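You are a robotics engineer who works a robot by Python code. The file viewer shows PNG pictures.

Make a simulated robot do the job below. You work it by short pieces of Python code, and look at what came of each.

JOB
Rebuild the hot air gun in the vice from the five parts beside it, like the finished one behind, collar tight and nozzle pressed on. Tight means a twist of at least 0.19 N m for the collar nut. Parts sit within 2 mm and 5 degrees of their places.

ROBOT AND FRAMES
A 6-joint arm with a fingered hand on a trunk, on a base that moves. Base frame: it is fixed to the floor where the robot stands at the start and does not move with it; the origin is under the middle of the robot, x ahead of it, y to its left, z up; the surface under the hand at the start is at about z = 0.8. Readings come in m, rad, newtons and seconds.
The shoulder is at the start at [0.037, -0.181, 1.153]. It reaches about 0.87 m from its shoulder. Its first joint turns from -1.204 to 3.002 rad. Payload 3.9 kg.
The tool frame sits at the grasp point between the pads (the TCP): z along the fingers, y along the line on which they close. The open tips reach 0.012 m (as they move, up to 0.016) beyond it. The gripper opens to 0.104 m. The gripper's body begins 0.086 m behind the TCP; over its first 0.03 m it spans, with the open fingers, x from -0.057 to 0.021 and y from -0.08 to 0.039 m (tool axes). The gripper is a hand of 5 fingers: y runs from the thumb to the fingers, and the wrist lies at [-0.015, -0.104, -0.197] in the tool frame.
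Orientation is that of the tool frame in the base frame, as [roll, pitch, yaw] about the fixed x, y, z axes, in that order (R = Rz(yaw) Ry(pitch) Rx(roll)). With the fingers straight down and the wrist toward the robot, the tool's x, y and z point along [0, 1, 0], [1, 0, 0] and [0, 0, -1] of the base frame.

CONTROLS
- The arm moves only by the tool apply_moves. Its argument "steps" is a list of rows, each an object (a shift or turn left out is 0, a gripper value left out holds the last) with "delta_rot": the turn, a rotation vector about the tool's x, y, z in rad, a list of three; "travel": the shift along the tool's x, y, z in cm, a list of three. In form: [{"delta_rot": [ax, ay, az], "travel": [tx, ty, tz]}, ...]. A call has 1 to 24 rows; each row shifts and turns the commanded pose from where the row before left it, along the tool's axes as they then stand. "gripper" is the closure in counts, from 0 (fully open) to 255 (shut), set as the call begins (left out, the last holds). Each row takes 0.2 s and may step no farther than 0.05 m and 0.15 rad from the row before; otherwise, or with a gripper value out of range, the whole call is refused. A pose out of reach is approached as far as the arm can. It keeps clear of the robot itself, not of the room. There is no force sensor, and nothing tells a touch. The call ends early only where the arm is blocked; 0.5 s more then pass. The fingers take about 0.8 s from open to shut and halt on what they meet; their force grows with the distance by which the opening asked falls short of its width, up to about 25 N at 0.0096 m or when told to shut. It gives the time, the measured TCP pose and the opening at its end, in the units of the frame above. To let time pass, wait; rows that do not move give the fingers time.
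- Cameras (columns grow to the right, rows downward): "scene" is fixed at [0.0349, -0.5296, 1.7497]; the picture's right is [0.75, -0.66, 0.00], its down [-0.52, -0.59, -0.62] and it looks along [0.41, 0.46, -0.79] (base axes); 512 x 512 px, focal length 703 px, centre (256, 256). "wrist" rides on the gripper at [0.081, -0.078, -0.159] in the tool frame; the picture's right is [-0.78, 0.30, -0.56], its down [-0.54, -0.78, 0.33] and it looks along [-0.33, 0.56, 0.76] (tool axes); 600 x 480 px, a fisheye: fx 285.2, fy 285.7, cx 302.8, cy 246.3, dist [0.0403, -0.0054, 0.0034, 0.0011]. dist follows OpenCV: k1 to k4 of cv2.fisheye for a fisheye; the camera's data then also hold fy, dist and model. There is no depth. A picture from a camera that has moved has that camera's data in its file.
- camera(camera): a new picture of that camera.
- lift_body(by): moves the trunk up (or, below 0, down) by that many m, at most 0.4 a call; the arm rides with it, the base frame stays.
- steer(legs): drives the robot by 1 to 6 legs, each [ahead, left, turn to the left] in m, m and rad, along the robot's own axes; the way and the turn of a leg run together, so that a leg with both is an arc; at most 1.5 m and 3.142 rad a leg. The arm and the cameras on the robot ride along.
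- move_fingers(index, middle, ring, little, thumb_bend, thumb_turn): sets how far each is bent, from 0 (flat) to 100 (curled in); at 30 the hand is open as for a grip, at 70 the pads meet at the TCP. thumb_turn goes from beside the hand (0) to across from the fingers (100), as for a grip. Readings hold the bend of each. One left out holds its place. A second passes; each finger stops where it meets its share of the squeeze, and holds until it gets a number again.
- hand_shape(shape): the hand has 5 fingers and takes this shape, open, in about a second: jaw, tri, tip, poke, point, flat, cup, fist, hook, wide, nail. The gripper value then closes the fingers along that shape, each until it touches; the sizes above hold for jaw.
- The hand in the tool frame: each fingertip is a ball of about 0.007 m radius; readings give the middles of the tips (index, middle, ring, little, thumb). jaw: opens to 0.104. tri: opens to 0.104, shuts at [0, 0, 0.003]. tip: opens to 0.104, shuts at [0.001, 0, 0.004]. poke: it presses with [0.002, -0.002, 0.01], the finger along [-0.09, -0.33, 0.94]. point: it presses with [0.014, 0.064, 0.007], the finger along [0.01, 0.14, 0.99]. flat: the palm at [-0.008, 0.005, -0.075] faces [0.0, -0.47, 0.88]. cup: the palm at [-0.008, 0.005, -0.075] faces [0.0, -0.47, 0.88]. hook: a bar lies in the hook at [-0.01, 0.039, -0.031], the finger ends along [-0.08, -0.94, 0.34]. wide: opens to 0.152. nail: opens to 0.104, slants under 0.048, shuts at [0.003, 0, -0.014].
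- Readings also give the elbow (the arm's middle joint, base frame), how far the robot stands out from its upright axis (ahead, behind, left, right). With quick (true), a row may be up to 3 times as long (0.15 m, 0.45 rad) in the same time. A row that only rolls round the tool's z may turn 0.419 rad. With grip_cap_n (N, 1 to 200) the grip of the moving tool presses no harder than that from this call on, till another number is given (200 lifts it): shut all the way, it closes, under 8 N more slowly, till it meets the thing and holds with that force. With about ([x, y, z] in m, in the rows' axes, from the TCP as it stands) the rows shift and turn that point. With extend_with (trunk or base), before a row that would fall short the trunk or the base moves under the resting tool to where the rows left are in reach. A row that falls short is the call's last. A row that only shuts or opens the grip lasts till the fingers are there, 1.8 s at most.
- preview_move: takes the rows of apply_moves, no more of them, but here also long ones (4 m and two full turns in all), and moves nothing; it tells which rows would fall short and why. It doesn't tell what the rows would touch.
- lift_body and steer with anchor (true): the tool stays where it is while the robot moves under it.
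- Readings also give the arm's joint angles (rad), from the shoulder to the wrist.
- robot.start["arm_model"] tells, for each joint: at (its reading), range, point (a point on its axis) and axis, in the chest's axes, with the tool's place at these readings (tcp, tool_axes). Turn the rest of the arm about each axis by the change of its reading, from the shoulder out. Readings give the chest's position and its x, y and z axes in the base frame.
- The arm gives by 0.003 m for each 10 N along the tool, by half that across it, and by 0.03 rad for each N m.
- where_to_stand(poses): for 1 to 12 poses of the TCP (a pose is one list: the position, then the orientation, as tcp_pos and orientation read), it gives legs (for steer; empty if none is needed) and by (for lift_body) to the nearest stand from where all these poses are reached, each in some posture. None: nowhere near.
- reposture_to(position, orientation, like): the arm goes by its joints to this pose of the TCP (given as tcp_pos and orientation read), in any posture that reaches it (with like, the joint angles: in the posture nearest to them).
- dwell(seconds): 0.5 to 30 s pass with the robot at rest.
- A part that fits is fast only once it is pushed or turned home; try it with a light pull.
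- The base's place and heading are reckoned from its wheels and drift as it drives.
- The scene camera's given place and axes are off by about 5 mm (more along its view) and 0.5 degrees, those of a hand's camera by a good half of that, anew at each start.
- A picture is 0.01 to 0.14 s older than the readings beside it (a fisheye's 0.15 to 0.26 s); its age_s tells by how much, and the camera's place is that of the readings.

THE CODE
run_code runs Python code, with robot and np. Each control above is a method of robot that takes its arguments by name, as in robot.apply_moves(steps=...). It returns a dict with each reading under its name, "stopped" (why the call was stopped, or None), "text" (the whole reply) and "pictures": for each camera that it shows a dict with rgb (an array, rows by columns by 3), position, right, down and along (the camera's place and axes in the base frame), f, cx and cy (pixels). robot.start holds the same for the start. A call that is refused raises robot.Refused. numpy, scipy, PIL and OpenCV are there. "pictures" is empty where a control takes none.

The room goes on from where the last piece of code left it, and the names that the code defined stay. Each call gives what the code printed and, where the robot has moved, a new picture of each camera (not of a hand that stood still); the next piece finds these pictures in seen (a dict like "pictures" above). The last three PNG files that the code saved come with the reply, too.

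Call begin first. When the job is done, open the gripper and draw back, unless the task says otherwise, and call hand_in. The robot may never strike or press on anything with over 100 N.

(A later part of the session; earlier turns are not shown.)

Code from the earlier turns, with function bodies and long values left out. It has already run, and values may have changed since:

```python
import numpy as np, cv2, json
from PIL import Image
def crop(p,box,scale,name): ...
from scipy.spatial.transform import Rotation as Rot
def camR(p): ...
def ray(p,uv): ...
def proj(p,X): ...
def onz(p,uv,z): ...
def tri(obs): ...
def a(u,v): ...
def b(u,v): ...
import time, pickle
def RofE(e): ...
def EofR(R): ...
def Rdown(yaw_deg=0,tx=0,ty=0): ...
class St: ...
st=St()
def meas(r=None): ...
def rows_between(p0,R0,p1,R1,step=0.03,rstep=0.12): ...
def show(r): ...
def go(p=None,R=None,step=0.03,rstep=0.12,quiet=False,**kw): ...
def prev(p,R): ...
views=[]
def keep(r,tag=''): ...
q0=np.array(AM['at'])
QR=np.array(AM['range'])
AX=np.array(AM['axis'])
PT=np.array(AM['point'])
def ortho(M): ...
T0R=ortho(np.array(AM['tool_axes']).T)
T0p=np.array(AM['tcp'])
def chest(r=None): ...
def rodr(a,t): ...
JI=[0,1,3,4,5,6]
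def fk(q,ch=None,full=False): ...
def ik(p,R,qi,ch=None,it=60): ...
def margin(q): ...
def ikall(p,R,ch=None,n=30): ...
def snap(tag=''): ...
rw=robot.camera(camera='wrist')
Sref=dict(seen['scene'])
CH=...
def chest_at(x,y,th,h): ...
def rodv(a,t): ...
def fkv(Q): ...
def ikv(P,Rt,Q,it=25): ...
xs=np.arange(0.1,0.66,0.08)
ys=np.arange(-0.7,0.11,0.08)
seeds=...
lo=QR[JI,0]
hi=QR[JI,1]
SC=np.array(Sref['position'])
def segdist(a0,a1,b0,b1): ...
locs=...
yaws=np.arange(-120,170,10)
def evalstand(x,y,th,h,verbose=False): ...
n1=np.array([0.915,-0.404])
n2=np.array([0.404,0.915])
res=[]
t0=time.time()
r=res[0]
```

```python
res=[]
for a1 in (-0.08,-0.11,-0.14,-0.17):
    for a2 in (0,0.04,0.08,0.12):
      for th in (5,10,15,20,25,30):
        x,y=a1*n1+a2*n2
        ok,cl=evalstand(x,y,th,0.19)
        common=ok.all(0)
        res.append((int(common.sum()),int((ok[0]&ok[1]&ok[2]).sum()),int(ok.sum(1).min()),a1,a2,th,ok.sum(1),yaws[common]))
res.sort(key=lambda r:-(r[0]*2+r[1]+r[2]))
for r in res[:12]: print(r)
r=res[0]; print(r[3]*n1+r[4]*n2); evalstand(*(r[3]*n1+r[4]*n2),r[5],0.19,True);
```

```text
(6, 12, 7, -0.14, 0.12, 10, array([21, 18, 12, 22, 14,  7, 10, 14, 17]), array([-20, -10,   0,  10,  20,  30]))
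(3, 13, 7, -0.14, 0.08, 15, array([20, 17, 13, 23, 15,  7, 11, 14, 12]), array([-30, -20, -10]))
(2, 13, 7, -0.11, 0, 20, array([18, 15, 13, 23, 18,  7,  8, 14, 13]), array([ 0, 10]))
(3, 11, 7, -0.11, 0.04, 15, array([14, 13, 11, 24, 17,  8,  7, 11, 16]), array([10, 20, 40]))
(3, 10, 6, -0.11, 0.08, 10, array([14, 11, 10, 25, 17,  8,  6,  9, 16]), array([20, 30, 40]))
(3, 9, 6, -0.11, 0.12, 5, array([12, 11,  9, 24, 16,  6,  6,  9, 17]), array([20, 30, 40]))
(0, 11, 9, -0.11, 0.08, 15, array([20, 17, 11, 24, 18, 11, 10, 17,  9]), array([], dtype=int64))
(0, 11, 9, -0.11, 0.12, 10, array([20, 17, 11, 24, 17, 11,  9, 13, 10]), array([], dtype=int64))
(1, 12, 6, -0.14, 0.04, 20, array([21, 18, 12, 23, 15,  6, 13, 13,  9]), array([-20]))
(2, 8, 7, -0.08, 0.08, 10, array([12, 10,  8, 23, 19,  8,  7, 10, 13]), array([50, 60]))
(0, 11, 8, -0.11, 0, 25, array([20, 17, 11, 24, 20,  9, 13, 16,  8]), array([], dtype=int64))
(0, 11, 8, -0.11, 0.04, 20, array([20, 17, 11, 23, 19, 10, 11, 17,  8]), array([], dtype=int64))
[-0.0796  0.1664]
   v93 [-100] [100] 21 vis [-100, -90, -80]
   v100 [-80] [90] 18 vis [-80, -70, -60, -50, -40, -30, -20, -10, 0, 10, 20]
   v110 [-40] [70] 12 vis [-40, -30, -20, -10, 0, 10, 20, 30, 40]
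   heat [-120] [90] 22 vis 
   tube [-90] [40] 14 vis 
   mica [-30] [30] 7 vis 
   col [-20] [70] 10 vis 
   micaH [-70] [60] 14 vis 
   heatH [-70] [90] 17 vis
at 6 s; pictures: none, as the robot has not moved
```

```python
for uv in [(90,405),(177,378)]: X=onz(Sref,uv,0); print(X,X[:2]@n2,X[:2]@n1)
r=robot.steer(legs=[[-0.075,0.14,0.0],[0,0,np.radians(12)]]); st.last=r; st.p,st.R=meas(); print(r['text'])
def qD(p,R):
    cp,cR=chest(); rel=np.arctan2(*(cR.T@R)[[1,0],1])
    q,e=ik(np.array(p,float),R,[0.5,0.3,0,1.8,0.3+0.6*np.sin(rel),-1.6,-0.7*rel]); return q,e
for P in [(0.45,-0.15,1.15),(0.48,-0.1,1.15),(0.47,-0.1,1.2),(0.5,-0.2,1.2)]:
    q,e=qD(P,Rdown(0)); print(P,q,e,margin(q).min())
```

```text
[0.2683 0.4145 0.    ] 0.48763672041683803 0.07804159035826914
[ 0.4952  0.3234 -0.    ] 0.4959301115371974 0.32242612063648657
time: 8.9
tcp_pos: [0.308, 0.0104, 1.3346]
orientation: [3.094, -0.005, 1.78]
opening: 0.1036
shape: jaw
bend: [30.0, 30.0, 30.0, 30.0, 30.0, 97.0]
fingertips: [[0.0066, 0.0593, 0.0033], [-0.0111, 0.0593, 0.004], [-0.0281, 0.0587, 0.0006], [-0.0427, 0.057, -0.0187], [-0.0006, -0.0588, 0.0024]]
joint angles: [0.218, 2.581, 0.0, 2.231, -0.977, 0.602, -2.536]
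elbow: [-0.0187, -0.2124, 1.6274]
trunk travel left (down, up): [-0.45, 0.007]
robot x, y, heading: [-0.0708, 0.142, 0.21]
stands out: [0.42, 0.313, 0.288, 0.435]
chest position: [-0.1017, 0.1328, 1.3469]
chest axes: [[0.9785, 0.2063, -0.0001], [-0.2063, 0.9785, 0.0025], [0.0006, -0.0024, 1.0]]
(0.45, -0.15, 1.15) [ 0.2892  0.9309  0.      2.1551  0.7445 -1.6521  0.6197] 5.448606179749651e-07 0.35500050456271515
(0.48, -0.1, 1.15) [ 0.5254  0.4806  0.      2.0291  0.3742 -1.8909  0.3442] 1.521307656978416e-06 0.1162556857247159
(0.47, -0.1, 1.2) [ 0.6418  0.4963  0.      2.0655  0.4197 -2.0352  0.3611] 1.6000178449521075e-08 -0.028109044564484265
(0.5, -0.2, 1.2) [ 0.5788  0.8732  0.      1.8751  0.7613 -1.7372  0.3827] 6.725126673908051e-07 0.2699171779450431
at 9 s; pictures: scene, wrist
```

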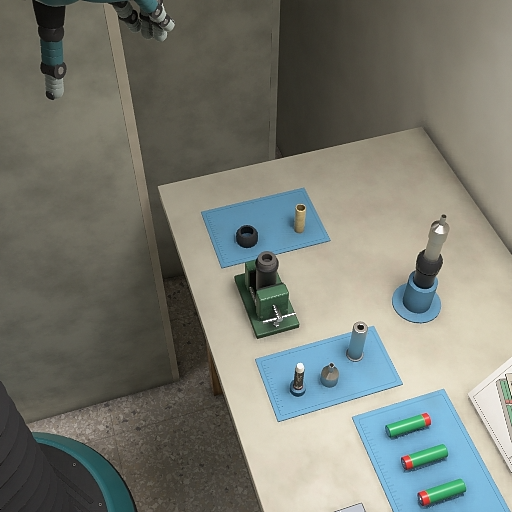

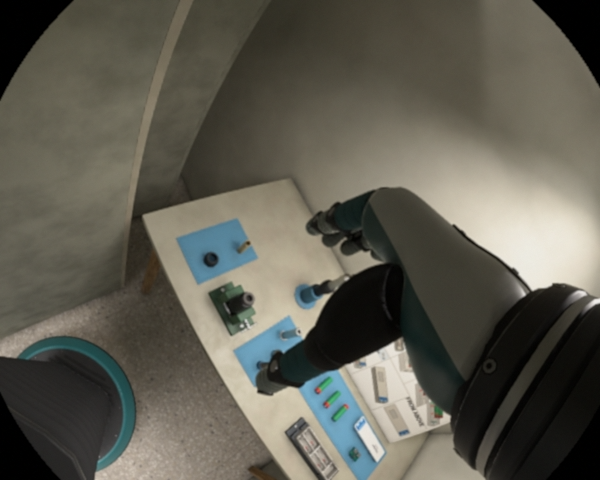

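```python
Sref=dict(seen['scene']); Sref['rgb']=np.mean([robot.camera(camera='scene')['pictures']['scene']['rgb'].astype(float) for _ in range(8)],0).round().astype(np.uint8)
P=np.array([0.47,-0.22,1.22]);q,e=qD(P,Rdown(0));print(q,e)
qa=np.array(st.last['joint angles'])
for t in np.linspace(0,1,9):
    p,R,pts,_=fk(qa+(q-qa)*t,full=True); print(p,pts[2],pts[4])
try:
    r=robot.reposture_to(position=P.tolist(),orientation=EofR(Rdown(0)).tolist(),like=q.tolist()); st.last=r; st.p,st.R=P,Rdown(0); print(r['text'])
except robot.Refused as e: print('refused',e)
```

```text
[ 0.4076  1.2079  0.      1.9797  1.0361 -1.5475  0.5542] 7.613919113683609e-08
[0.3073 0.0143 1.3355] [-0.021  -0.2108  1.6285] [ 0.1995 -0.0245  1.5276]
[0.3349 0.0916 1.4224] [-0.0101 -0.2548  1.5945] [ 0.2091 -0.0457  1.5463]
[0.3714 0.0901 1.5427] [ 0.0028 -0.2918  1.5538] [ 0.2218 -0.0753  1.5604]
[0.4153 0.0069 1.6342] [ 0.0177 -0.3205  1.5078] [ 0.2379 -0.1111  1.5661]
[ 0.4605 -0.1196  1.65  ] [ 0.0343 -0.3401  1.4579] [ 0.2579 -0.1498  1.5602]
[ 0.4966 -0.2329  1.5815] [ 0.0524 -0.3501  1.4057] [ 0.2816 -0.1866  1.5411]
[ 0.5131 -0.29    1.458 ] [ 0.0714 -0.35    1.353 ] [ 0.3083 -0.2161  1.5092]
[ 0.5039 -0.2797  1.3251] [ 0.0907 -0.3398  1.3014] [ 0.3369 -0.2335  1.4666]
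[ 0.47 -0.22  1.22] [ 0.1098 -0.32    1.2525] [ 0.3655 -0.2351  1.4172]
time: 14.9
tcp_pos: [0.47, -0.2196, 1.2194]
orientation: [3.141, -0.005, 1.572]
opening: 0.1036
shape: jaw
bend: [30.0, 30.0, 30.0, 30.0, 30.0, 97.0]
fingertips: [[0.0066, 0.0593, 0.0033], [-0.0111, 0.0593, 0.004], [-0.0281, 0.0587, 0.0006], [-0.0427, 0.057, -0.0187], [-0.0006, -0.0588, 0.0024]]
joint angles: [0.424, 1.192, 0.0, 1.995, 1.028, -1.574, 0.56]
elbow: [0.1124, -0.3186, 1.2496]
trunk travel left (down, up): [-0.45, 0.007]
robot x, y, heading: [-0.0708, 0.142, 0.21]
stands out: [0.531, 0.313, 0.288, 0.569]
chest position: [-0.0997, 0.1295, 1.3463]
chest axes: [[0.9785, 0.2062, -0.0008], [-0.2062, 0.9785, 0.004], [0.0017, -0.0037, 1.0]]
at 15 s; pictures: scene, wrist
```

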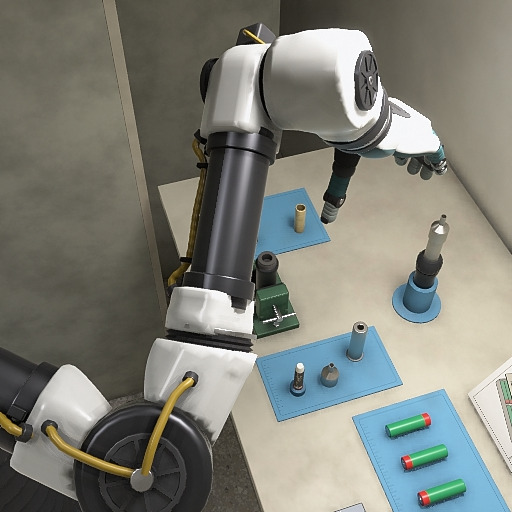

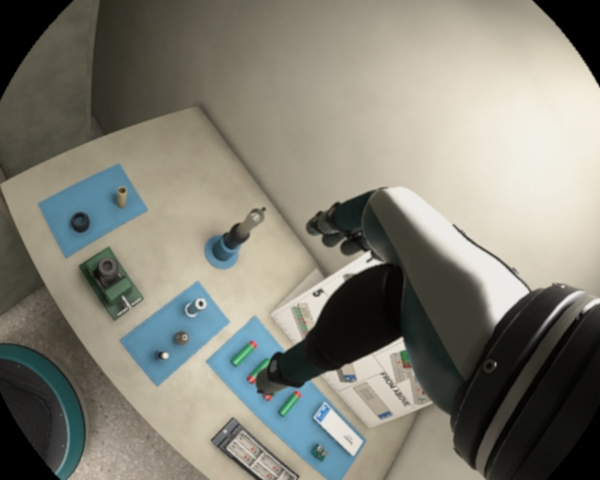

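```python
def simpath(p1,R1,p0=None,R0=None,q=None):
    p0=st.p if p0 is None else p0; R0=st.R if R0 is None else R0
    q=np.array(st.last['joint angles']) if q is None else q
    rv=Rot.from_matrix(R0.T@R1).as_rotvec(); n=max(2,int(np.linalg.norm(p1-p0)/0.015),int(np.linalg.norm(rv)/0.08))
    mm=9;em=0;jump=0
    for t in np.linspace(0,1,n+1)[1:]:
        qn,e=ik(p0+(p1-p0)*t,R0@Rot.from_rotvec(rv*t).as_matrix(),q,it=15); jump=max(jump,np.abs(qn-q).max()); q=qn
        mm=min(mm,margin(q).min()); em=max(em,e)
    return q,mm,em,jump
def go(p=None,R=None,step=0.03,rstep=0.12,quiet=False,**kw):
    p=st.p.copy() if p is None else np.array(p,float); R=st.R.copy() if R is None else R
    q,mm,em,jump=simpath(p,R)
    if mm<0.03 or em>1e-3 or jump>0.45: raise RuntimeError(f'path bad: margin {mm:.3f} err {em:.4f} jump {jump:.2f} q {q}')
    rows=rows_between(st.p,st.R,p,R,step,rstep)
    for i in range(0,len(rows),24):
        pv=robot.preview_move(steps=rows[i:i+24])['text']
        if 'would fall short' in pv and 'no row' not in pv: raise RuntimeError('preview: '+pv)
        r=robot.apply_moves(steps=rows[i:i+24],**kw); st.last=r
        if r['stopped'] or 'out of reach' in r['text']:
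            st.p,st.R=meas(r); raise RuntimeError('STOPPED '+r['text'])
    st.p,st.R=p,R
    if not quiet: show(r)
    return r
def grab(cam,n=3):
    ps=[robot.camera(camera=cam)['pictures'][cam] for _ in range(n)]
    p=dict(ps[-1]); p['rgbf']=np.mean([x['rgb'].astype(np.float32) for x in ps],0); p['rgb']=p['rgbf'].round().astype(np.uint8); return p
def snap(tag='',n=3):
    r=robot.dwell(seconds=0.5); st.last=r
    r=dict(r); r['pictures']={'wrist':grab('wrist',n),'scene':grab('scene',n)}
    return keep(r,tag)
print(robot.preview_move(steps=[{'travel':[0,0,1]}])['text'])
c0=snap('c'); print(c0)
go([0.48,-0.12,1.10],Rdown(0)); i=snap('c'); print(i, st.last['joint angles'])
go([0.50,-0.07,1.02],Rdown(0)); i=snap('c'); print(i, st.last['joint angles'])
crop(views[i]['W'],(100,150,400,400),3.5,'a.png')
```

```text
every row is in reach
fingertips at the last pose, as now bent (base frame): [[0.528, -0.214, 1.207], [0.529, -0.231, 1.206], [0.529, -0.248, 1.21], [0.527, -0.263, 1.229], [0.411, -0.22, 1.208]]
4
t 17.2 p [ 0.4816 -0.1192  1.0994] err_mm [ 1.6  0.8 -0.6] rot_err [ 0.005  -0.0006  0.0012] open 0.1036 stop None
5 [0.391, 0.538, 0.0, 2.011, 0.403, -1.73, 0.37]
t 19.5 p [ 0.5    -0.0686  1.0195] err_mm [ 0.   1.4 -0.5] rot_err [ 0.005  -0.0006  0.0012] open 0.1036 stop None
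6 [0.349, 0.269, 0.0, 1.847, 0.136, -1.557, 0.241]
at 20 s; pictures: scene, wrist, a.png
```

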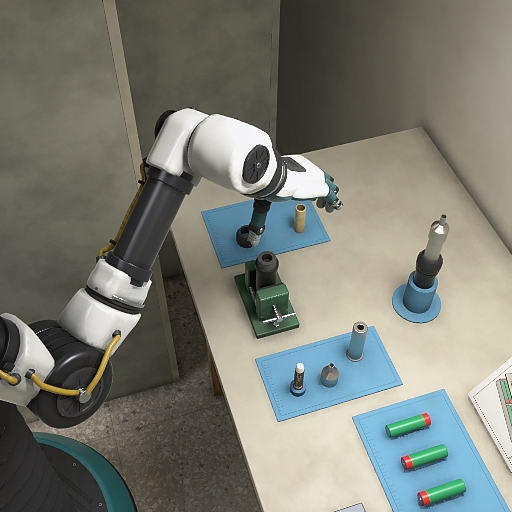

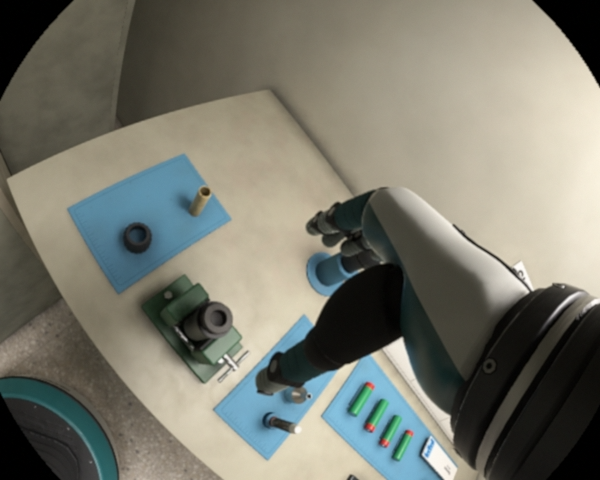

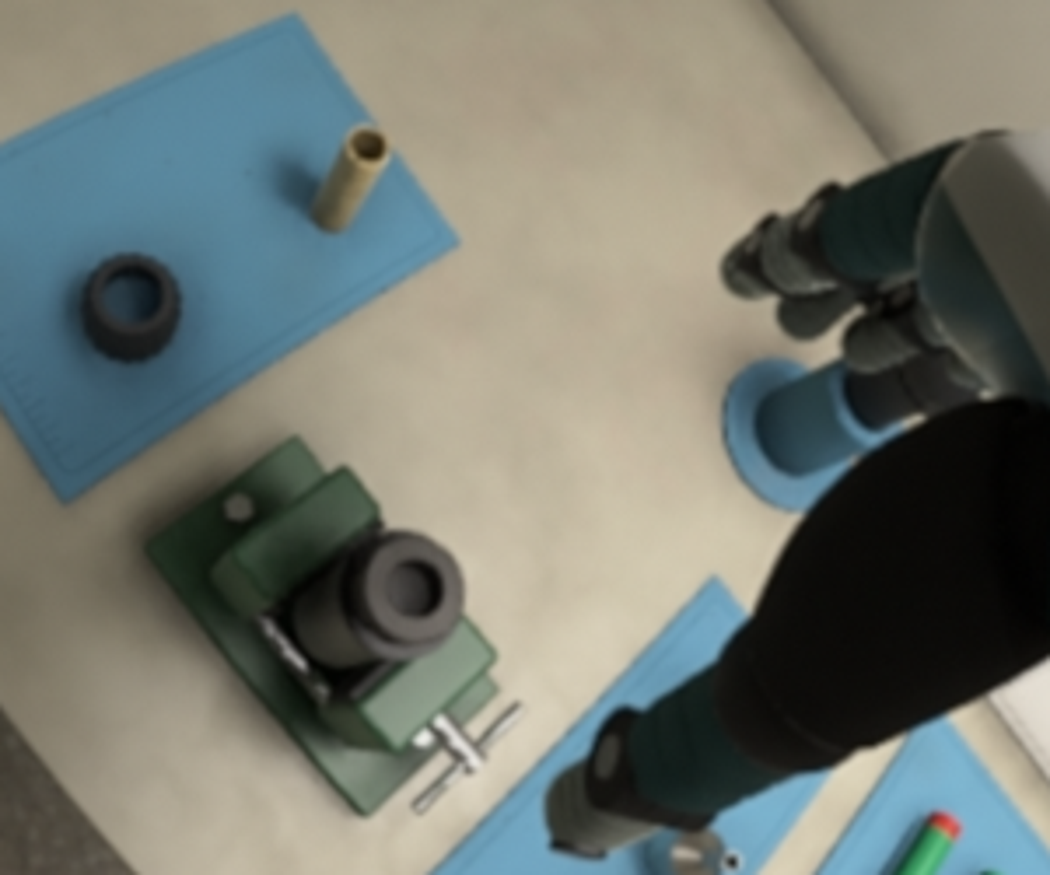

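```python
plan=[([0.48,-0.07,1.03],Rdown(40)),([0.47,-0.07,1.03],Rdown(70)),([0.48,-0.08,1.03],Rdown(-30)),([0.48,-0.09,1.02],Rdown(-60)),
([0.46,-0.2,1.02],Rdown(-40)),([0.45,-0.24,0.98],Rdown(0)),([0.44,-0.2,0.98],Rdown(50)),([0.46,-0.16,1.05],Rdown(20,15,15)),([0.5,-0.12,1.06],Rdown(0,-20,0)),([0.56,-0.02,1.02],Rdown(10)),([0.56,0.0,0.97],Rdown(-20))]
for P,R in plan:
    try:
        go(P,R); i=snap('c'); print(i, st.last['joint angles'])
    except RuntimeError as e: print(e)
def sheet(ims,cols,name):
    w=max(i.shape[1] for i in ims);h=max(i.shape[0] for i in ims);rows=(len(ims)+cols-1)//cols
    o=np.zeros((rows*h,cols*w,3),np.uint8)
    for k,i in enumerate(ims): o[k//cols*h:k//cols*h+i.shape[0],k%cols*w:k%cols*w+i.shape[1]]=i
    Image.fromarray(o).save(name)
sheet([v['W']['rgb'] for v in views[7:13]],3,'a.png'); sheet([v['W']['rgb'] for v in views[13:]],3,'b.png')
```

```text
t 21.7 p [ 0.4805 -0.0716  1.0311] err_mm [ 0.5 -1.6  1.1] rot_err [-0.0027 -0.003   0.0021] open 0.1036 stop None
7 [0.328, 0.553, 0.0, 1.883, 0.813, -1.531, -0.248]
t 23.6 p [ 0.4706 -0.0705  1.0311] err_mm [ 0.6 -0.5  1.1] rot_err [-0.0005 -0.003   0.0055] open 0.1036 stop None
8 [0.442, 0.604, 0.0, 1.719, 1.152, -1.684, -0.745]
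t 27.5 p [ 0.4811 -0.0797  1.0304] err_mm [1.1 0.3 0.4] rot_err [ 0.0051 -0.0011 -0.0042] open 0.1036 stop None
9 [0.377, 0.115, 0.0, 1.831, -0.302, -1.696, 0.602]
t 29.4 p [ 0.4804 -0.089   1.0198] err_mm [ 0.4  1.  -0.2] rot_err [ 0.001  -0.0006 -0.0016] open 0.1036 stop None
10 [0.463, 0.033, 0.0, 1.621, -0.595, -1.801, 1.019]
t 31.9 p [ 0.4599 -0.1988  1.0196] err_mm [-0.1  1.2 -0.4] rot_err [-0.0006  0.0039  0.0003] open 0.1036 stop None
11 [0.222, 0.511, 0.0, 1.871, 0.005, -1.684, 0.895]
t 34.8 p [ 0.4491 -0.24    0.9798] err_mm [-0.9  0.  -0.2] rot_err [-0.001  -0.0006 -0.0028] open 0.1036 stop None
12 [-0.154, 1.03, 0.0, 1.869, 0.681, -1.007, 0.557]
t 37.7 p [ 0.4413 -0.1982  0.9808] err_mm [1.3 1.8 0.8] rot_err [ 0.0067  0.0009 -0.0025] open 0.1036 stop None
13 [0.035, 1.047, 0.0, 1.717, 1.405, -1.126, -0.597]
t 39.9 p [ 0.4632 -0.1603  1.0489] err_mm [ 3.2 -0.3 -1.1] rot_err [-0.0007  0.0026 -0.0011] open 0.1036 stop None
14 [0.417, 0.801, 0.0, 1.669, 1.1, -1.67, 0.065]
t 42.3 p [ 0.5001 -0.1181  1.061 ] err_mm [0.1 1.9 1. ] rot_err [ 0.001  -0.0015 -0.0038] open 0.1036 stop None
15 [0.091, 0.536, 0.0, 2.051, 0.178, -1.166, 0.456]
t 45.1 p [ 0.5595 -0.0183  1.0224] err_mm [-0.5  1.7  2.4] rot_err [ 0.0044 -0.0019 -0.0033] open 0.1036 stop None
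16 [0.552, 0.148, 0.0, 1.58, 0.129, -1.484, 0.031]
t 47.1 p [0.5616 0.0014 0.9705] err_mm [1.6 1.4 0.5] rot_err [ 0.0043  0.0001 -0.0047] open 0.1036 stop None
17 [0.538, -0.038, 0.0, 1.37, -0.372, -1.353, 0.545]
at 48 s; pictures: scene, wrist, a.png, b.png
```

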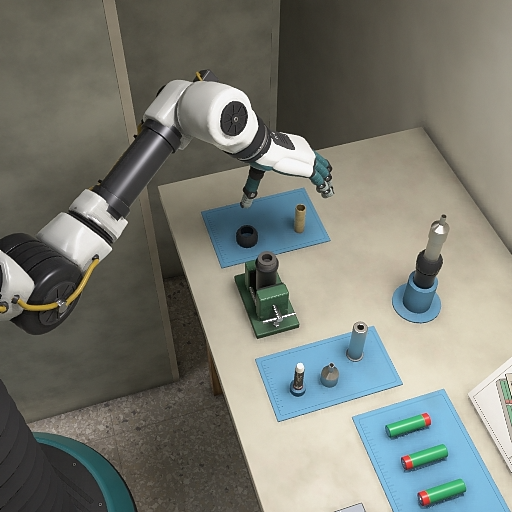

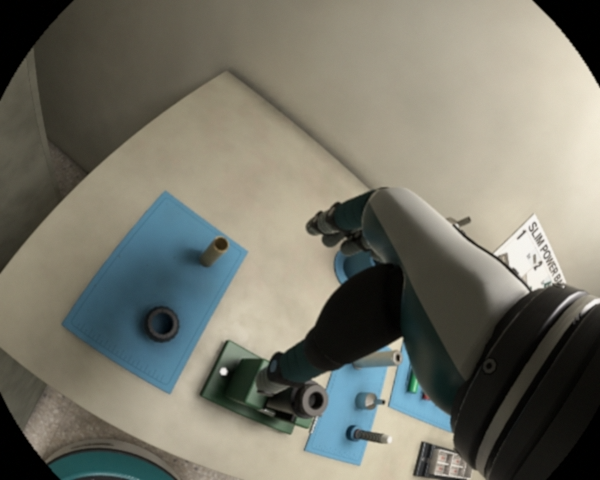

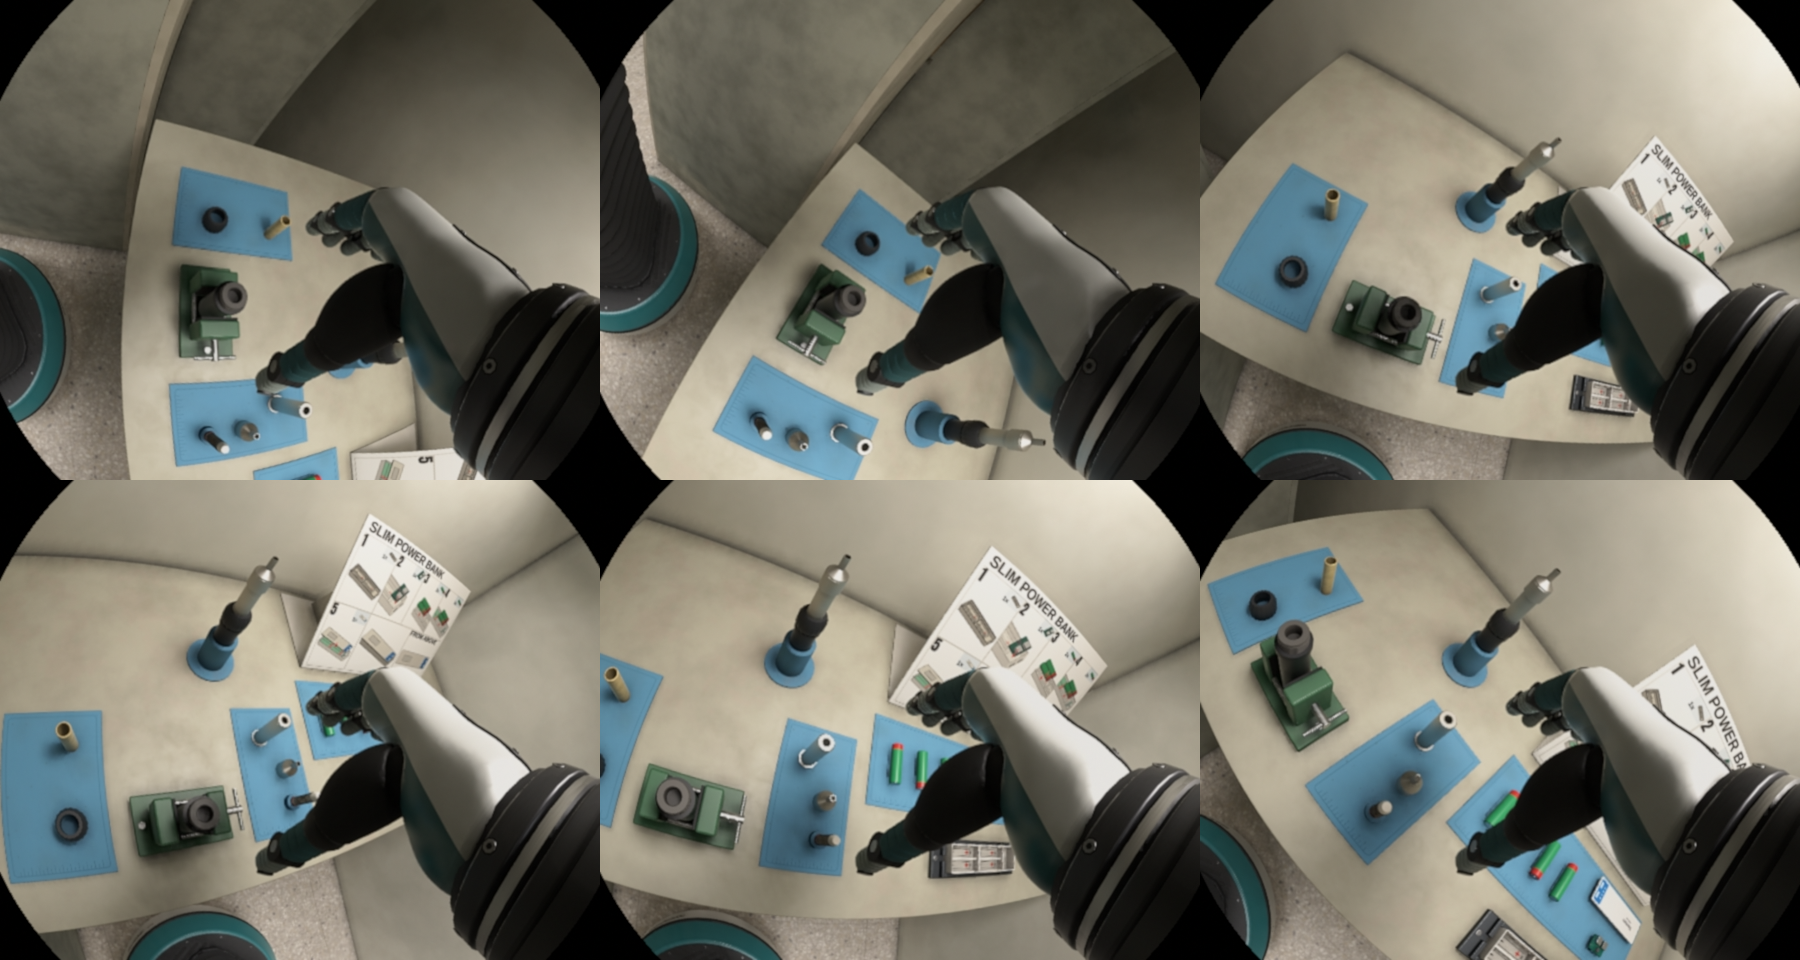

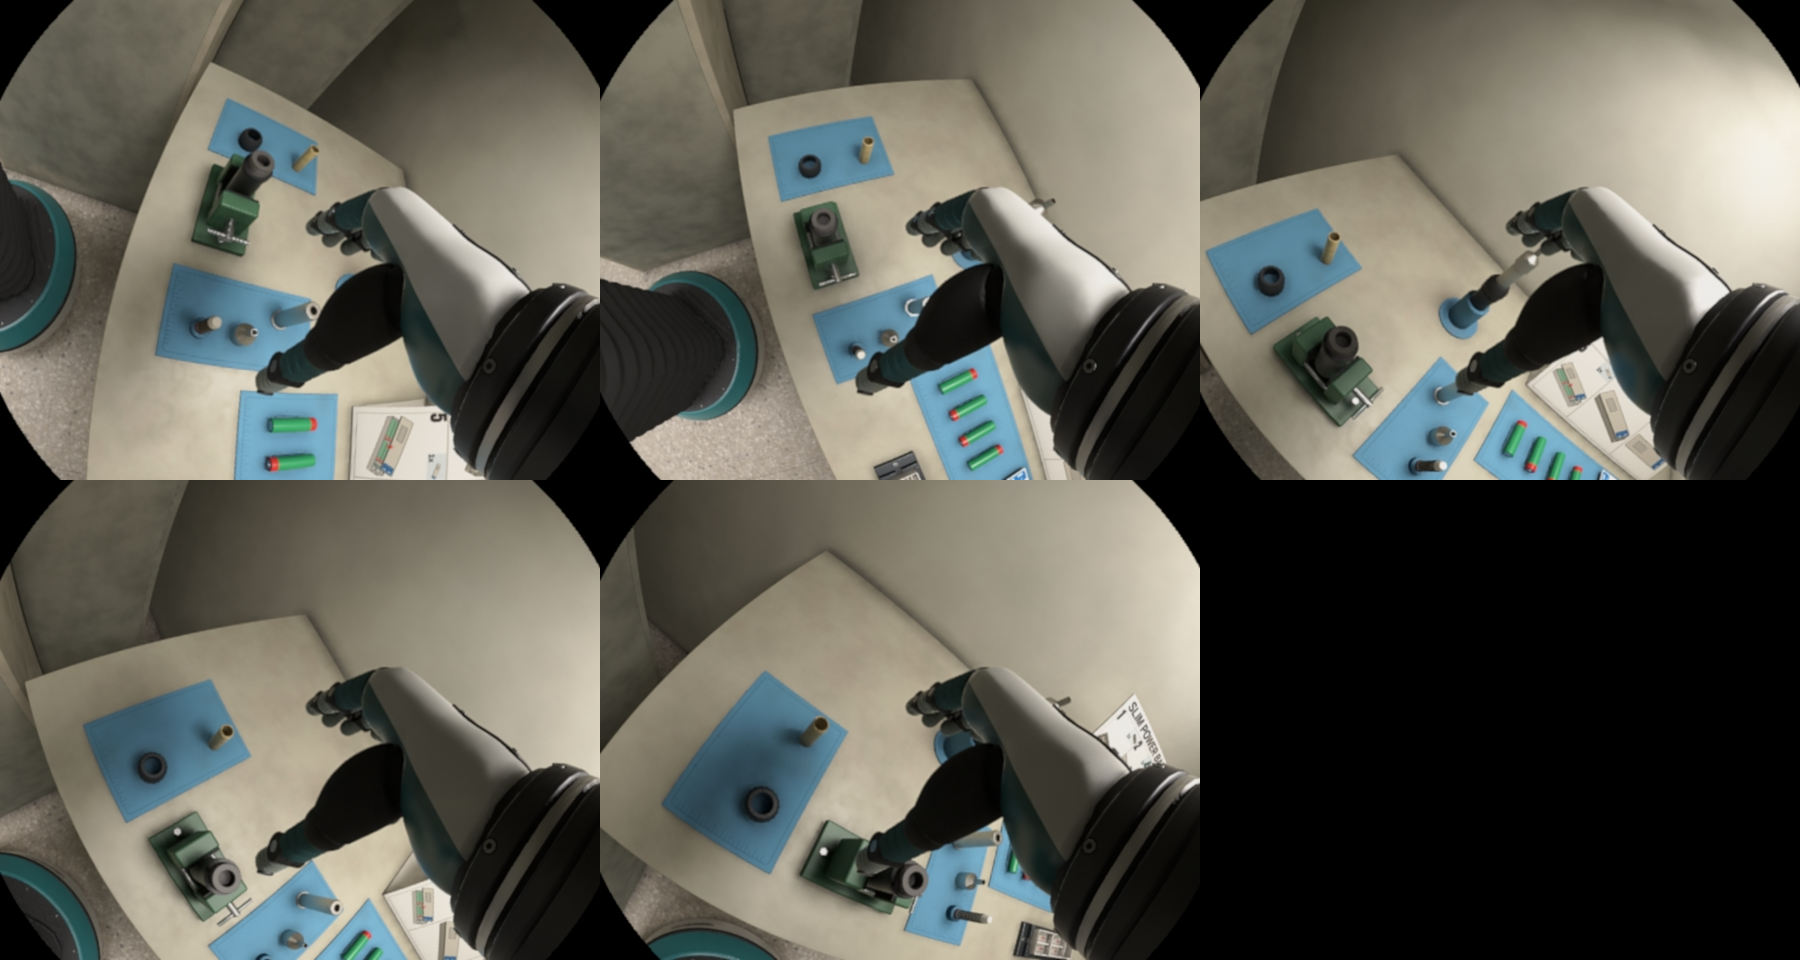

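```python
from scipy.optimize import least_squares
from scipy.ndimage import map_coordinates, gaussian_filter
# nominal hand-eye from readings
he=[(v['R'].T@(v['W']['position']-v['p']),v['R'].T@camR(v['W'])) for v in views[4:]]
HP0=np.mean([h[0] for h in he],0); HR0=ortho(np.mean([h[1] for h in he],0)); print(HP0,np.std([h[0] for h in he],0),np.std([Rot.from_matrix(HR0.T@ortho(h[1])).as_rotvec() for h in he],0))
SP0=np.array(Sref['position']); SR0=ortho(camR(Sref))
def mkcam(base,pos,R):
    c=dict(base); c['position']=pos; c['right'],c['down'],c['along']=R.T; return c
def rv2R(v): return Rot.from_rotvec(v).as_matrix()
cal={'he':np.zeros(6),'sc':np.zeros(6)}
def wcam(v,d=None,hev=None):
    hev=cal['he'] if hev is None else hev
    d=v.get('d',np.zeros(6)) if d is None else d
    R=rv2R(d[3:])@v['R']; p=v['p']+d[:3]
    return mkcam(v['W'],p+R@(HP0+hev[:3]),R@HR0@rv2R(hev[3:]))
def scam(v=None,sc=None):
    sc=cal['sc'] if sc is None else sc
    return mkcam(Sref if v is None else v['S'],SP0+sc[:3],SR0@rv2R(sc[3:]))
def rectfrom(c):
    c=np.array(c)[:,:2]; ctr=c.mean(0); u=(c[1]-c[0]+c[2]-c[3])/2; w=(c[0]-c[3]+c[1]-c[2])/2
    return np.array([*ctr,np.arctan2(u[1],u[0]),np.linalg.norm(u),np.linalg.norm(w)])
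def corners(m,z):
    u=np.array([np.cos(m[2]),np.sin(m[2]),0]);w=np.array([-u[1],u[0],0]);c=np.array([m[0],m[1],z])
    return np.array([c-u*m[3]/2+w*m[4]/2,c+u*m[3]/2+w*m[4]/2,c+u*m[3]/2-w*m[4]/2,c-u*m[3]/2-w*m[4]/2])
m1=rectfrom([onz(Sref,a(*x),0.8) for x in [(45,168),(458,70),(563,283),(127,391)]])
m2=rectfrom([onz(Sref,a(*x),0.8) for x in [(262,759),(735,623),(851,857),(356,1005)]])
c3=[onz(Sref,a(*x),0.8) for x in [(648,988),(1016,876)]]; w3=np.array([-np.sin(m2[2]),np.cos(m2[2]),0])
m3=rectfrom([c3[0],c3[1],c3[1]-0.3*w3,c3[0]-0.3*w3]); print(m1,m2,m3)
mats=np.array([m1,m2,m3]); z0=0.8
def imgf(c): return c['rgbf'] if 'rgbf' in c else c['rgb'].astype(np.float32)
def samp(im,uv): 
    return np.stack([map_coordinates(im[...,k],[uv[...,1],uv[...,0]],order=1,mode='nearest') for k in range(3)],-1)
def matedges(c,mats,z,rng):
    im=imgf(c); H,Wd=im.shape[:2]; out=[]
    for mi,m in enumerate(mats):
        C=corners(m,z)
        for e in range(4):
            if mi==2 and e==2: continue
            ts=np.linspace(0.06,0.94,24); X=C[e]+(C[(e+1)%4]-C[e])*ts[:,None]
            uv=proj(c,X); T=proj(c,X+(C[(e+1)%4]-C[e])*0.01)-uv; T/=np.linalg.norm(T,axis=1,keepdims=True); N=np.c_[T[:,1],-T[:,0]]
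            N*=np.sign(((uv-proj(c,C.mean(0)))*N).sum(1))[:,None]
            ss=np.arange(-rng-5,rng+5.01,0.25)
            for k in range(len(ts)):
                if not(15<uv[k,0]<Wd-15 and 15<uv[k,1]<H-15): continue
                pr=np.mean([samp(im,uv[k]+N[k]*ss[:,None]+T[k]*o) for o in(-1,0,1)],0)
                ch=(pr[:,0]-pr[:,2])/(pr.sum(1)+1); g=ch[28:]-ch[:-28]; j=np.argmax(g)+14
                if j<20 or j>len(ss)-21: continue
                i0,i1=pr[j-18:j-13].mean(0),pr[j+14:j+19].mean(0)
                if not(i0[2]>1.45*i0[0] and i0[2]>90 and i1[0]>1.05*i1[2] and i1[0]>1.5*i0[0] and abs(i1[2]/i0[2]-0.9)<0.25): continue
                f=(pr[j-14:j+15,0]-i0[0])/(i1[0]-i0[0]); 
                if f.min()<-0.25 or f.max()>1.2: continue
                s0=ss[j+14]+0.125-f.sum()*0.25
                out.append((mi,e,*(uv[k]+N[k]*s0)))
    return np.array(out)
def rays(c,uv):
    if c.get('model')=='fisheye':
        x=(uv[:,0]-c['cx'])/c['f'];y=(uv[:,1]-c['cy'])/c['fy'];td=np.hypot(x,y);k=c['dist'];t=td.copy()
        for _ in range(8): t=t-(t*(1+k[0]*t**2+k[1]*t**4+k[2]*t**6+k[3]*t**8)-td)/(1+3*k[0]*t**2+5*k[1]*t**4+7*k[2]*t**6+9*k[3]*t**8)
        return np.c_[np.sin(t)*x/td,np.sin(t)*y/td,np.cos(t)]
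    d=np.c_[(uv[:,0]-c['cx'])/c['f'],(uv[:,1]-c['cy'])/c['f'],np.ones(len(uv))]; return d/np.linalg.norm(d,axis=1,keepdims=True)
def edgeres(c,E,D,CC):
    mi=E[:,0].astype(int);e=E[:,1].astype(int);A=CC[mi,e]-c['position'];B=CC[mi,(e+1)%4]-c['position']
    n=np.cross(A,B);n/=np.linalg.norm(n,axis=1,keepdims=True)
    return ((D@camR(c).T)*n).sum(1)*c['f']
CV=list(range(4,18))
def calib(rng,perview,sp=0.0005,sr=0.002):
    global mats,z0,bias
    Es=[matedges(wcam(views[i]),mats,z0,rng) for i in CV]; Ds=[rays(views[i]['W'],E[:,2:]) for i,E in zip(CV,Es)]
    E0=matedges(scam(),mats,z0,rng);D0=rays(Sref,E0[:,2:])
    def f(x,split=False):
        M=x[12:27].reshape(3,5);CC=np.array([corners(m,x[27]) for m in M]);rs=[]
        for k,i in enumerate(CV):
            d=x[30+6*k:36+6*k] if perview else np.zeros(6)
            rs.append(edgeres(wcam(views[i],d,x[:6]),Es[k],Ds[k],CC)-x[28])
        rs.append(edgeres(scam(None,x[6:12]),E0,D0,CC)-x[29])
        if split: return rs
        pri=[x[:3]/0.004,x[3:6]/0.007,x[6:9]/0.007,x[9:12]/0.01,x[28:30]/0.3,[(x[26]-0.3)/0.001]]
        if perview: pri.append((x[30:].reshape(-1,6)/np.array([sp]*3+[sr]*3)).ravel())
        return np.concatenate([np.concatenate(rs)/0.35]+pri)
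    x=np.r_[cal['he'],cal['sc'],mats.ravel(),z0,0,0]
    if perview: x=np.r_[x,np.concatenate([views[i].get('d',np.zeros(6)) for i in CV])]
    o=least_squares(f,x,loss='soft_l1',f_scale=2.0,x_scale='jac',max_nfev=25);x=o.x
    cal['he']=x[:6];cal['sc']=x[6:12];mats=x[12:27].reshape(3,5);z0=x[27];bias=x[28:30]
    if perview:
        for k,i in enumerate(CV): views[i]['d']=x[30+6*k:36+6*k]
    print('he',x[:6]*1000,'sc',x[6:12]*1000,'z0',z0,'bias',bias); print([(len(r),round(float(1.48*np.median(np.abs(r))),2)) for r in f(x,True)])
    return o
calib(9,False);calib(5,False);o=calib(3,False);o=calib(3,True);print(mats)
print(np.array([views[i]['d'] for i in CV])*1000)
print(np.sqrt(np.diag(np.linalg.inv(o.jac.T@o.jac)))[:30]*1000)
```

```text
[ 0.081  -0.0778 -0.1596] [0.0009 0.0007 0.0007] [0.001  0.0008 0.0017]
[ 0.5866  0.0719 -0.4156  0.1983  0.1338] [ 0.464  -0.2093 -0.4109  0.1974  0.1081] [ 0.4448 -0.4523 -0.4147  0.1485  0.3   ]
he [-2.1043 -0.2196  4.6081 -0.2251 -0.1634  1.54  ] sc [ 1.3385  6.4912  1.5809  1.9134  5.7369 -5.93  ] z0 0.8006267423929028 bias [-0.1991 -0.0885]
[(246, 0.18), (200, 0.27), (211, 0.28), (176, 0.98), (138, 0.49), (157, 0.32), (168, 0.29), (170, 0.73), (202, 0.29), (171, 0.43), (178, 0.43), (173, 0.92), (165, 0.38), (149, 0.22), (224, 0.13)]
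he [-2.0895 -0.1922  4.6986 -0.3117 -0.0578  1.6369] sc [ 1.3085  6.5875  1.4761  1.9057  5.8563 -5.805 ] z0 0.800582386518335 bias [-0.2222 -0.1078]
[(254, 0.18), (207, 0.28), (217, 0.26), (187, 0.97), (142, 0.49), (166, 0.3), (171, 0.31), (172, 0.75), (213, 0.29), (175, 0.41), (188, 0.45), (184, 0.91), (169, 0.38), (161, 0.23), (224, 0.12)]
he [-2.0833 -0.1856  4.6653 -0.3284 -0.063   1.6276] sc [ 1.1066  6.718   1.5256  1.9173  6.0458 -5.9697] z0 0.8006123579158795 bias [-0.2184 -0.1107]
[(253, 0.18), (207, 0.28), (217, 0.26), (187, 0.97), (142, 0.49), (166, 0.31), (171, 0.31), (172, 0.75), (213, 0.28), (175, 0.41), (188, 0.45), (183, 0.9), (169, 0.38), (161, 0.23), (223, 0.12)]
he [-2.4946 -0.6157  6.6425 -0.0377  0.8379  2.7455] sc [ 1.6835  8.2769 -0.7475  1.1825  6.8344 -5.132 ] z0 0.7996562962674868 bias [-0.2281 -0.1386]
[(253, 0.13), (207, 0.11), (217, 0.13), (187, 0.12), (142, 0.11), (166, 0.12), (171, 0.12), (172, 0.13), (213, 0.15), (175, 0.17), (188, 0.17), (183, 0.1), (169, 0.11), (161, 0.12), (224, 0.13)]
[[ 0.5949  0.0756 -0.4104  0.199   0.1341]
 [ 0.4726 -0.2054 -0.4111  0.1992  0.1092]
 [ 0.4542 -0.4481 -0.4102  0.1494  0.3   ]]
[[-0.3018  0.0677  0.3858 -0.4279  0.9187  0.13  ]
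 [-0.0987 -0.1373 -0.0163 -0.7938 -1.0344  0.1342]
 [ 0.0664 -0.4803 -0.5627 -0.0013  0.3401 -0.204 ]
 [-0.4608  1.4719 -0.6732 -0.8802  0.3974 -0.2042]
 [ 0.2084  0.3446 -0.4124  0.371  -0.7543 -1.1129]
 [-0.1232 -0.1636  0.6118  0.212   0.6109 -2.5253]
 [ 0.1721  0.4302  0.6712 -1.8502  0.2809 -2.6355]
 [ 0.414   0.1253  0.9658  1.3874 -2.7569  0.9315]
 [ 1.0345  0.064   0.0563  0.626   1.3129  1.6908]
 [ 0.1305 -0.522  -0.517   1.322  -0.55    0.6945]
 [-0.3079  0.3732  0.0288  1.0397 -0.1383 -2.3888]
 [-0.1564 -0.744  -0.0593 -1.4804  3.8442  2.0776]
 [-0.3351 -0.3975 -0.0551 -0.813   0.6914  1.8262]
 [ 0.0152 -0.0305 -0.1989 -0.6134 -1.6809 -0.0479]]
[ 0.4203  0.4064  1.3233  1.2772  1.013   1.5811  1.9626  1.4977  2.1582  1.3363  1.813   1.8431  0.5297  0.4932  1.981   0.3995  0.3144  0.37
  0.3434  1.9782  0.3873  0.2554  0.7487  0.6394  1.9966  0.3661  1.      1.3822 50.9999 58.6076]
at 48 s; pictures: none, as the robot has not moved
```

```python
for i in CV:
    v=views[i]; c=wcam(v); 
    Rg=ortho(camR(v['W']))@HR0.T; pg=v['W']['position']-Rg@HP0
    Rt=rv2R(v['d'][3:])@v['R']; pt=v['p']+v['d'][:3]
    print(i,(pg-pt)*1000,Rot.from_matrix(Rg@Rt.T).as_rotvec()*1000)
def vcam(c,X,half,n):
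    X=np.array(X,float); al=X-c['position']; D=np.linalg.norm(al); al/=D
    rt=np.cross(al,[0,0,1.]); rt/=np.linalg.norm(rt); dn=np.cross(al,rt)
    return {'position':c['position'],'right':rt,'down':dn,'along':al,'f':D*n/2/half,'cx':(n-1)/2,'cy':(n-1)/2}
def look(c,X,half=0.04,n=480,gain=1.0,gamma=1.0):
    vc=vcam(c,X,half,n); u,v=np.meshgrid(np.arange(n),np.arange(n))
    D=np.stack([(u-vc['cx'])/vc['f'],(v-vc['cy'])/vc['f'],np.ones_like(u)],-1)@camR(vc).T
    uv=proj(c,D+c['position']).astype(np.float32)
    im=cv2.remap(imgf(c).astype(np.float32),uv[...,0],uv[...,1],cv2.INTER_CUBIC)
    vc['rgb']=np.ascontiguousarray((255*np.clip(im/255*gain,0,1)**gamma).astype(np.uint8)); return vc
ps={}
def tp(S,z): return onz(scam(),a(*S),z)
for k,(uv,z) in {'handle':((307,349),0.925),'heater':((431,880),0.805),'noz':((558,840),0.8),'tube':((660,738),0.8),'mica':((436,237),0.8),'col':((228,278),0.8),'fin':((906,527),0.803)}.items(): ps[k]=tp(uv,z); print(k,ps[k])
def xy(k,z): return np.r_[ps[k][:2],z]
sheet([look(wcam(views[i]),xy(k,z),h,gamma=0.7)['rgb'] for i,k,z,h in [(7,'heater',0.835,0.045),(16,'tube',0.835,0.045),(17,'heater',0.835,0.045),(17,'noz',0.82,0.045),(12,'mica',0.83,0.045),(12,'col',0.815,0.045)]],3,'a.png')
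sheet([look(wcam(views[i]),xy(k,z),h,gamma=0.7)['rgb'] for i,k,z,h in [(12,'handle',0.915,0.045),(13,'handle',0.915,0.045),(11,'handle',0.915,0.045),(12,'fin',0.95,0.08),(11,'fin',0.95,0.08),(8,'fin',0.95,0.08)]],3,'b.png')
```

```text
4 [-0.2396 -1.4005  0.0795] [ 0.0556  1.061  -0.5334]
5 [1.4124 0.3693 0.775 ] [ 0.1536  0.0954 -0.4437]
6 [-0.4084  0.0254  0.5386] [ 0.6572 -0.2688 -0.0325]
7 [-0.4249  1.0958  0.8486] [0.165  1.0657 0.1448]
8 [ 0.6336 -0.726  -1.0673] [ 2.9755  1.2599 -0.8269]
9 [-0.334  -0.5831 -0.7006] [-0.6975 -1.1418  0.9642]
10 [ 0.1696 -0.06   -0.1018] [2.2111 1.1212 1.8744]
11 [ 0.547  -0.336  -0.4368] [-0.3641  1.3417  0.0867]
12 [-1.0122 -0.1095 -0.6896] [-1.0703 -0.1826 -1.2215]
13 [ 0.0649  0.3178 -0.5386] [ 0.8001  1.6272 -1.1356]
14 [-0.2389 -0.1287  1.1089] [-0.8401 -0.1985  1.3164]
15 [-1.0047  0.2118 -0.0454] [-1.8611 -2.9352  0.0873]
16 [-0.0046  0.5739 -0.1084] [-0.2368 -0.6565 -0.2853]
17 [ 0.0031 -0.1728 -0.0131] [-0.201   1.7057  0.45  ]
handle [ 0.4828 -0.0504  0.925 ]
heater [ 0.4144 -0.1989  0.805 ]
noz [ 0.464  -0.2167  0.8   ]
tube [ 0.5252 -0.2115  0.8   ]
mica [0.6358 0.0303 0.8   ]
col [0.5509 0.0731 0.8   ]
fin [ 0.6713 -0.2103  0.803 ]
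at 48 s; pictures: a.png, b.png
```

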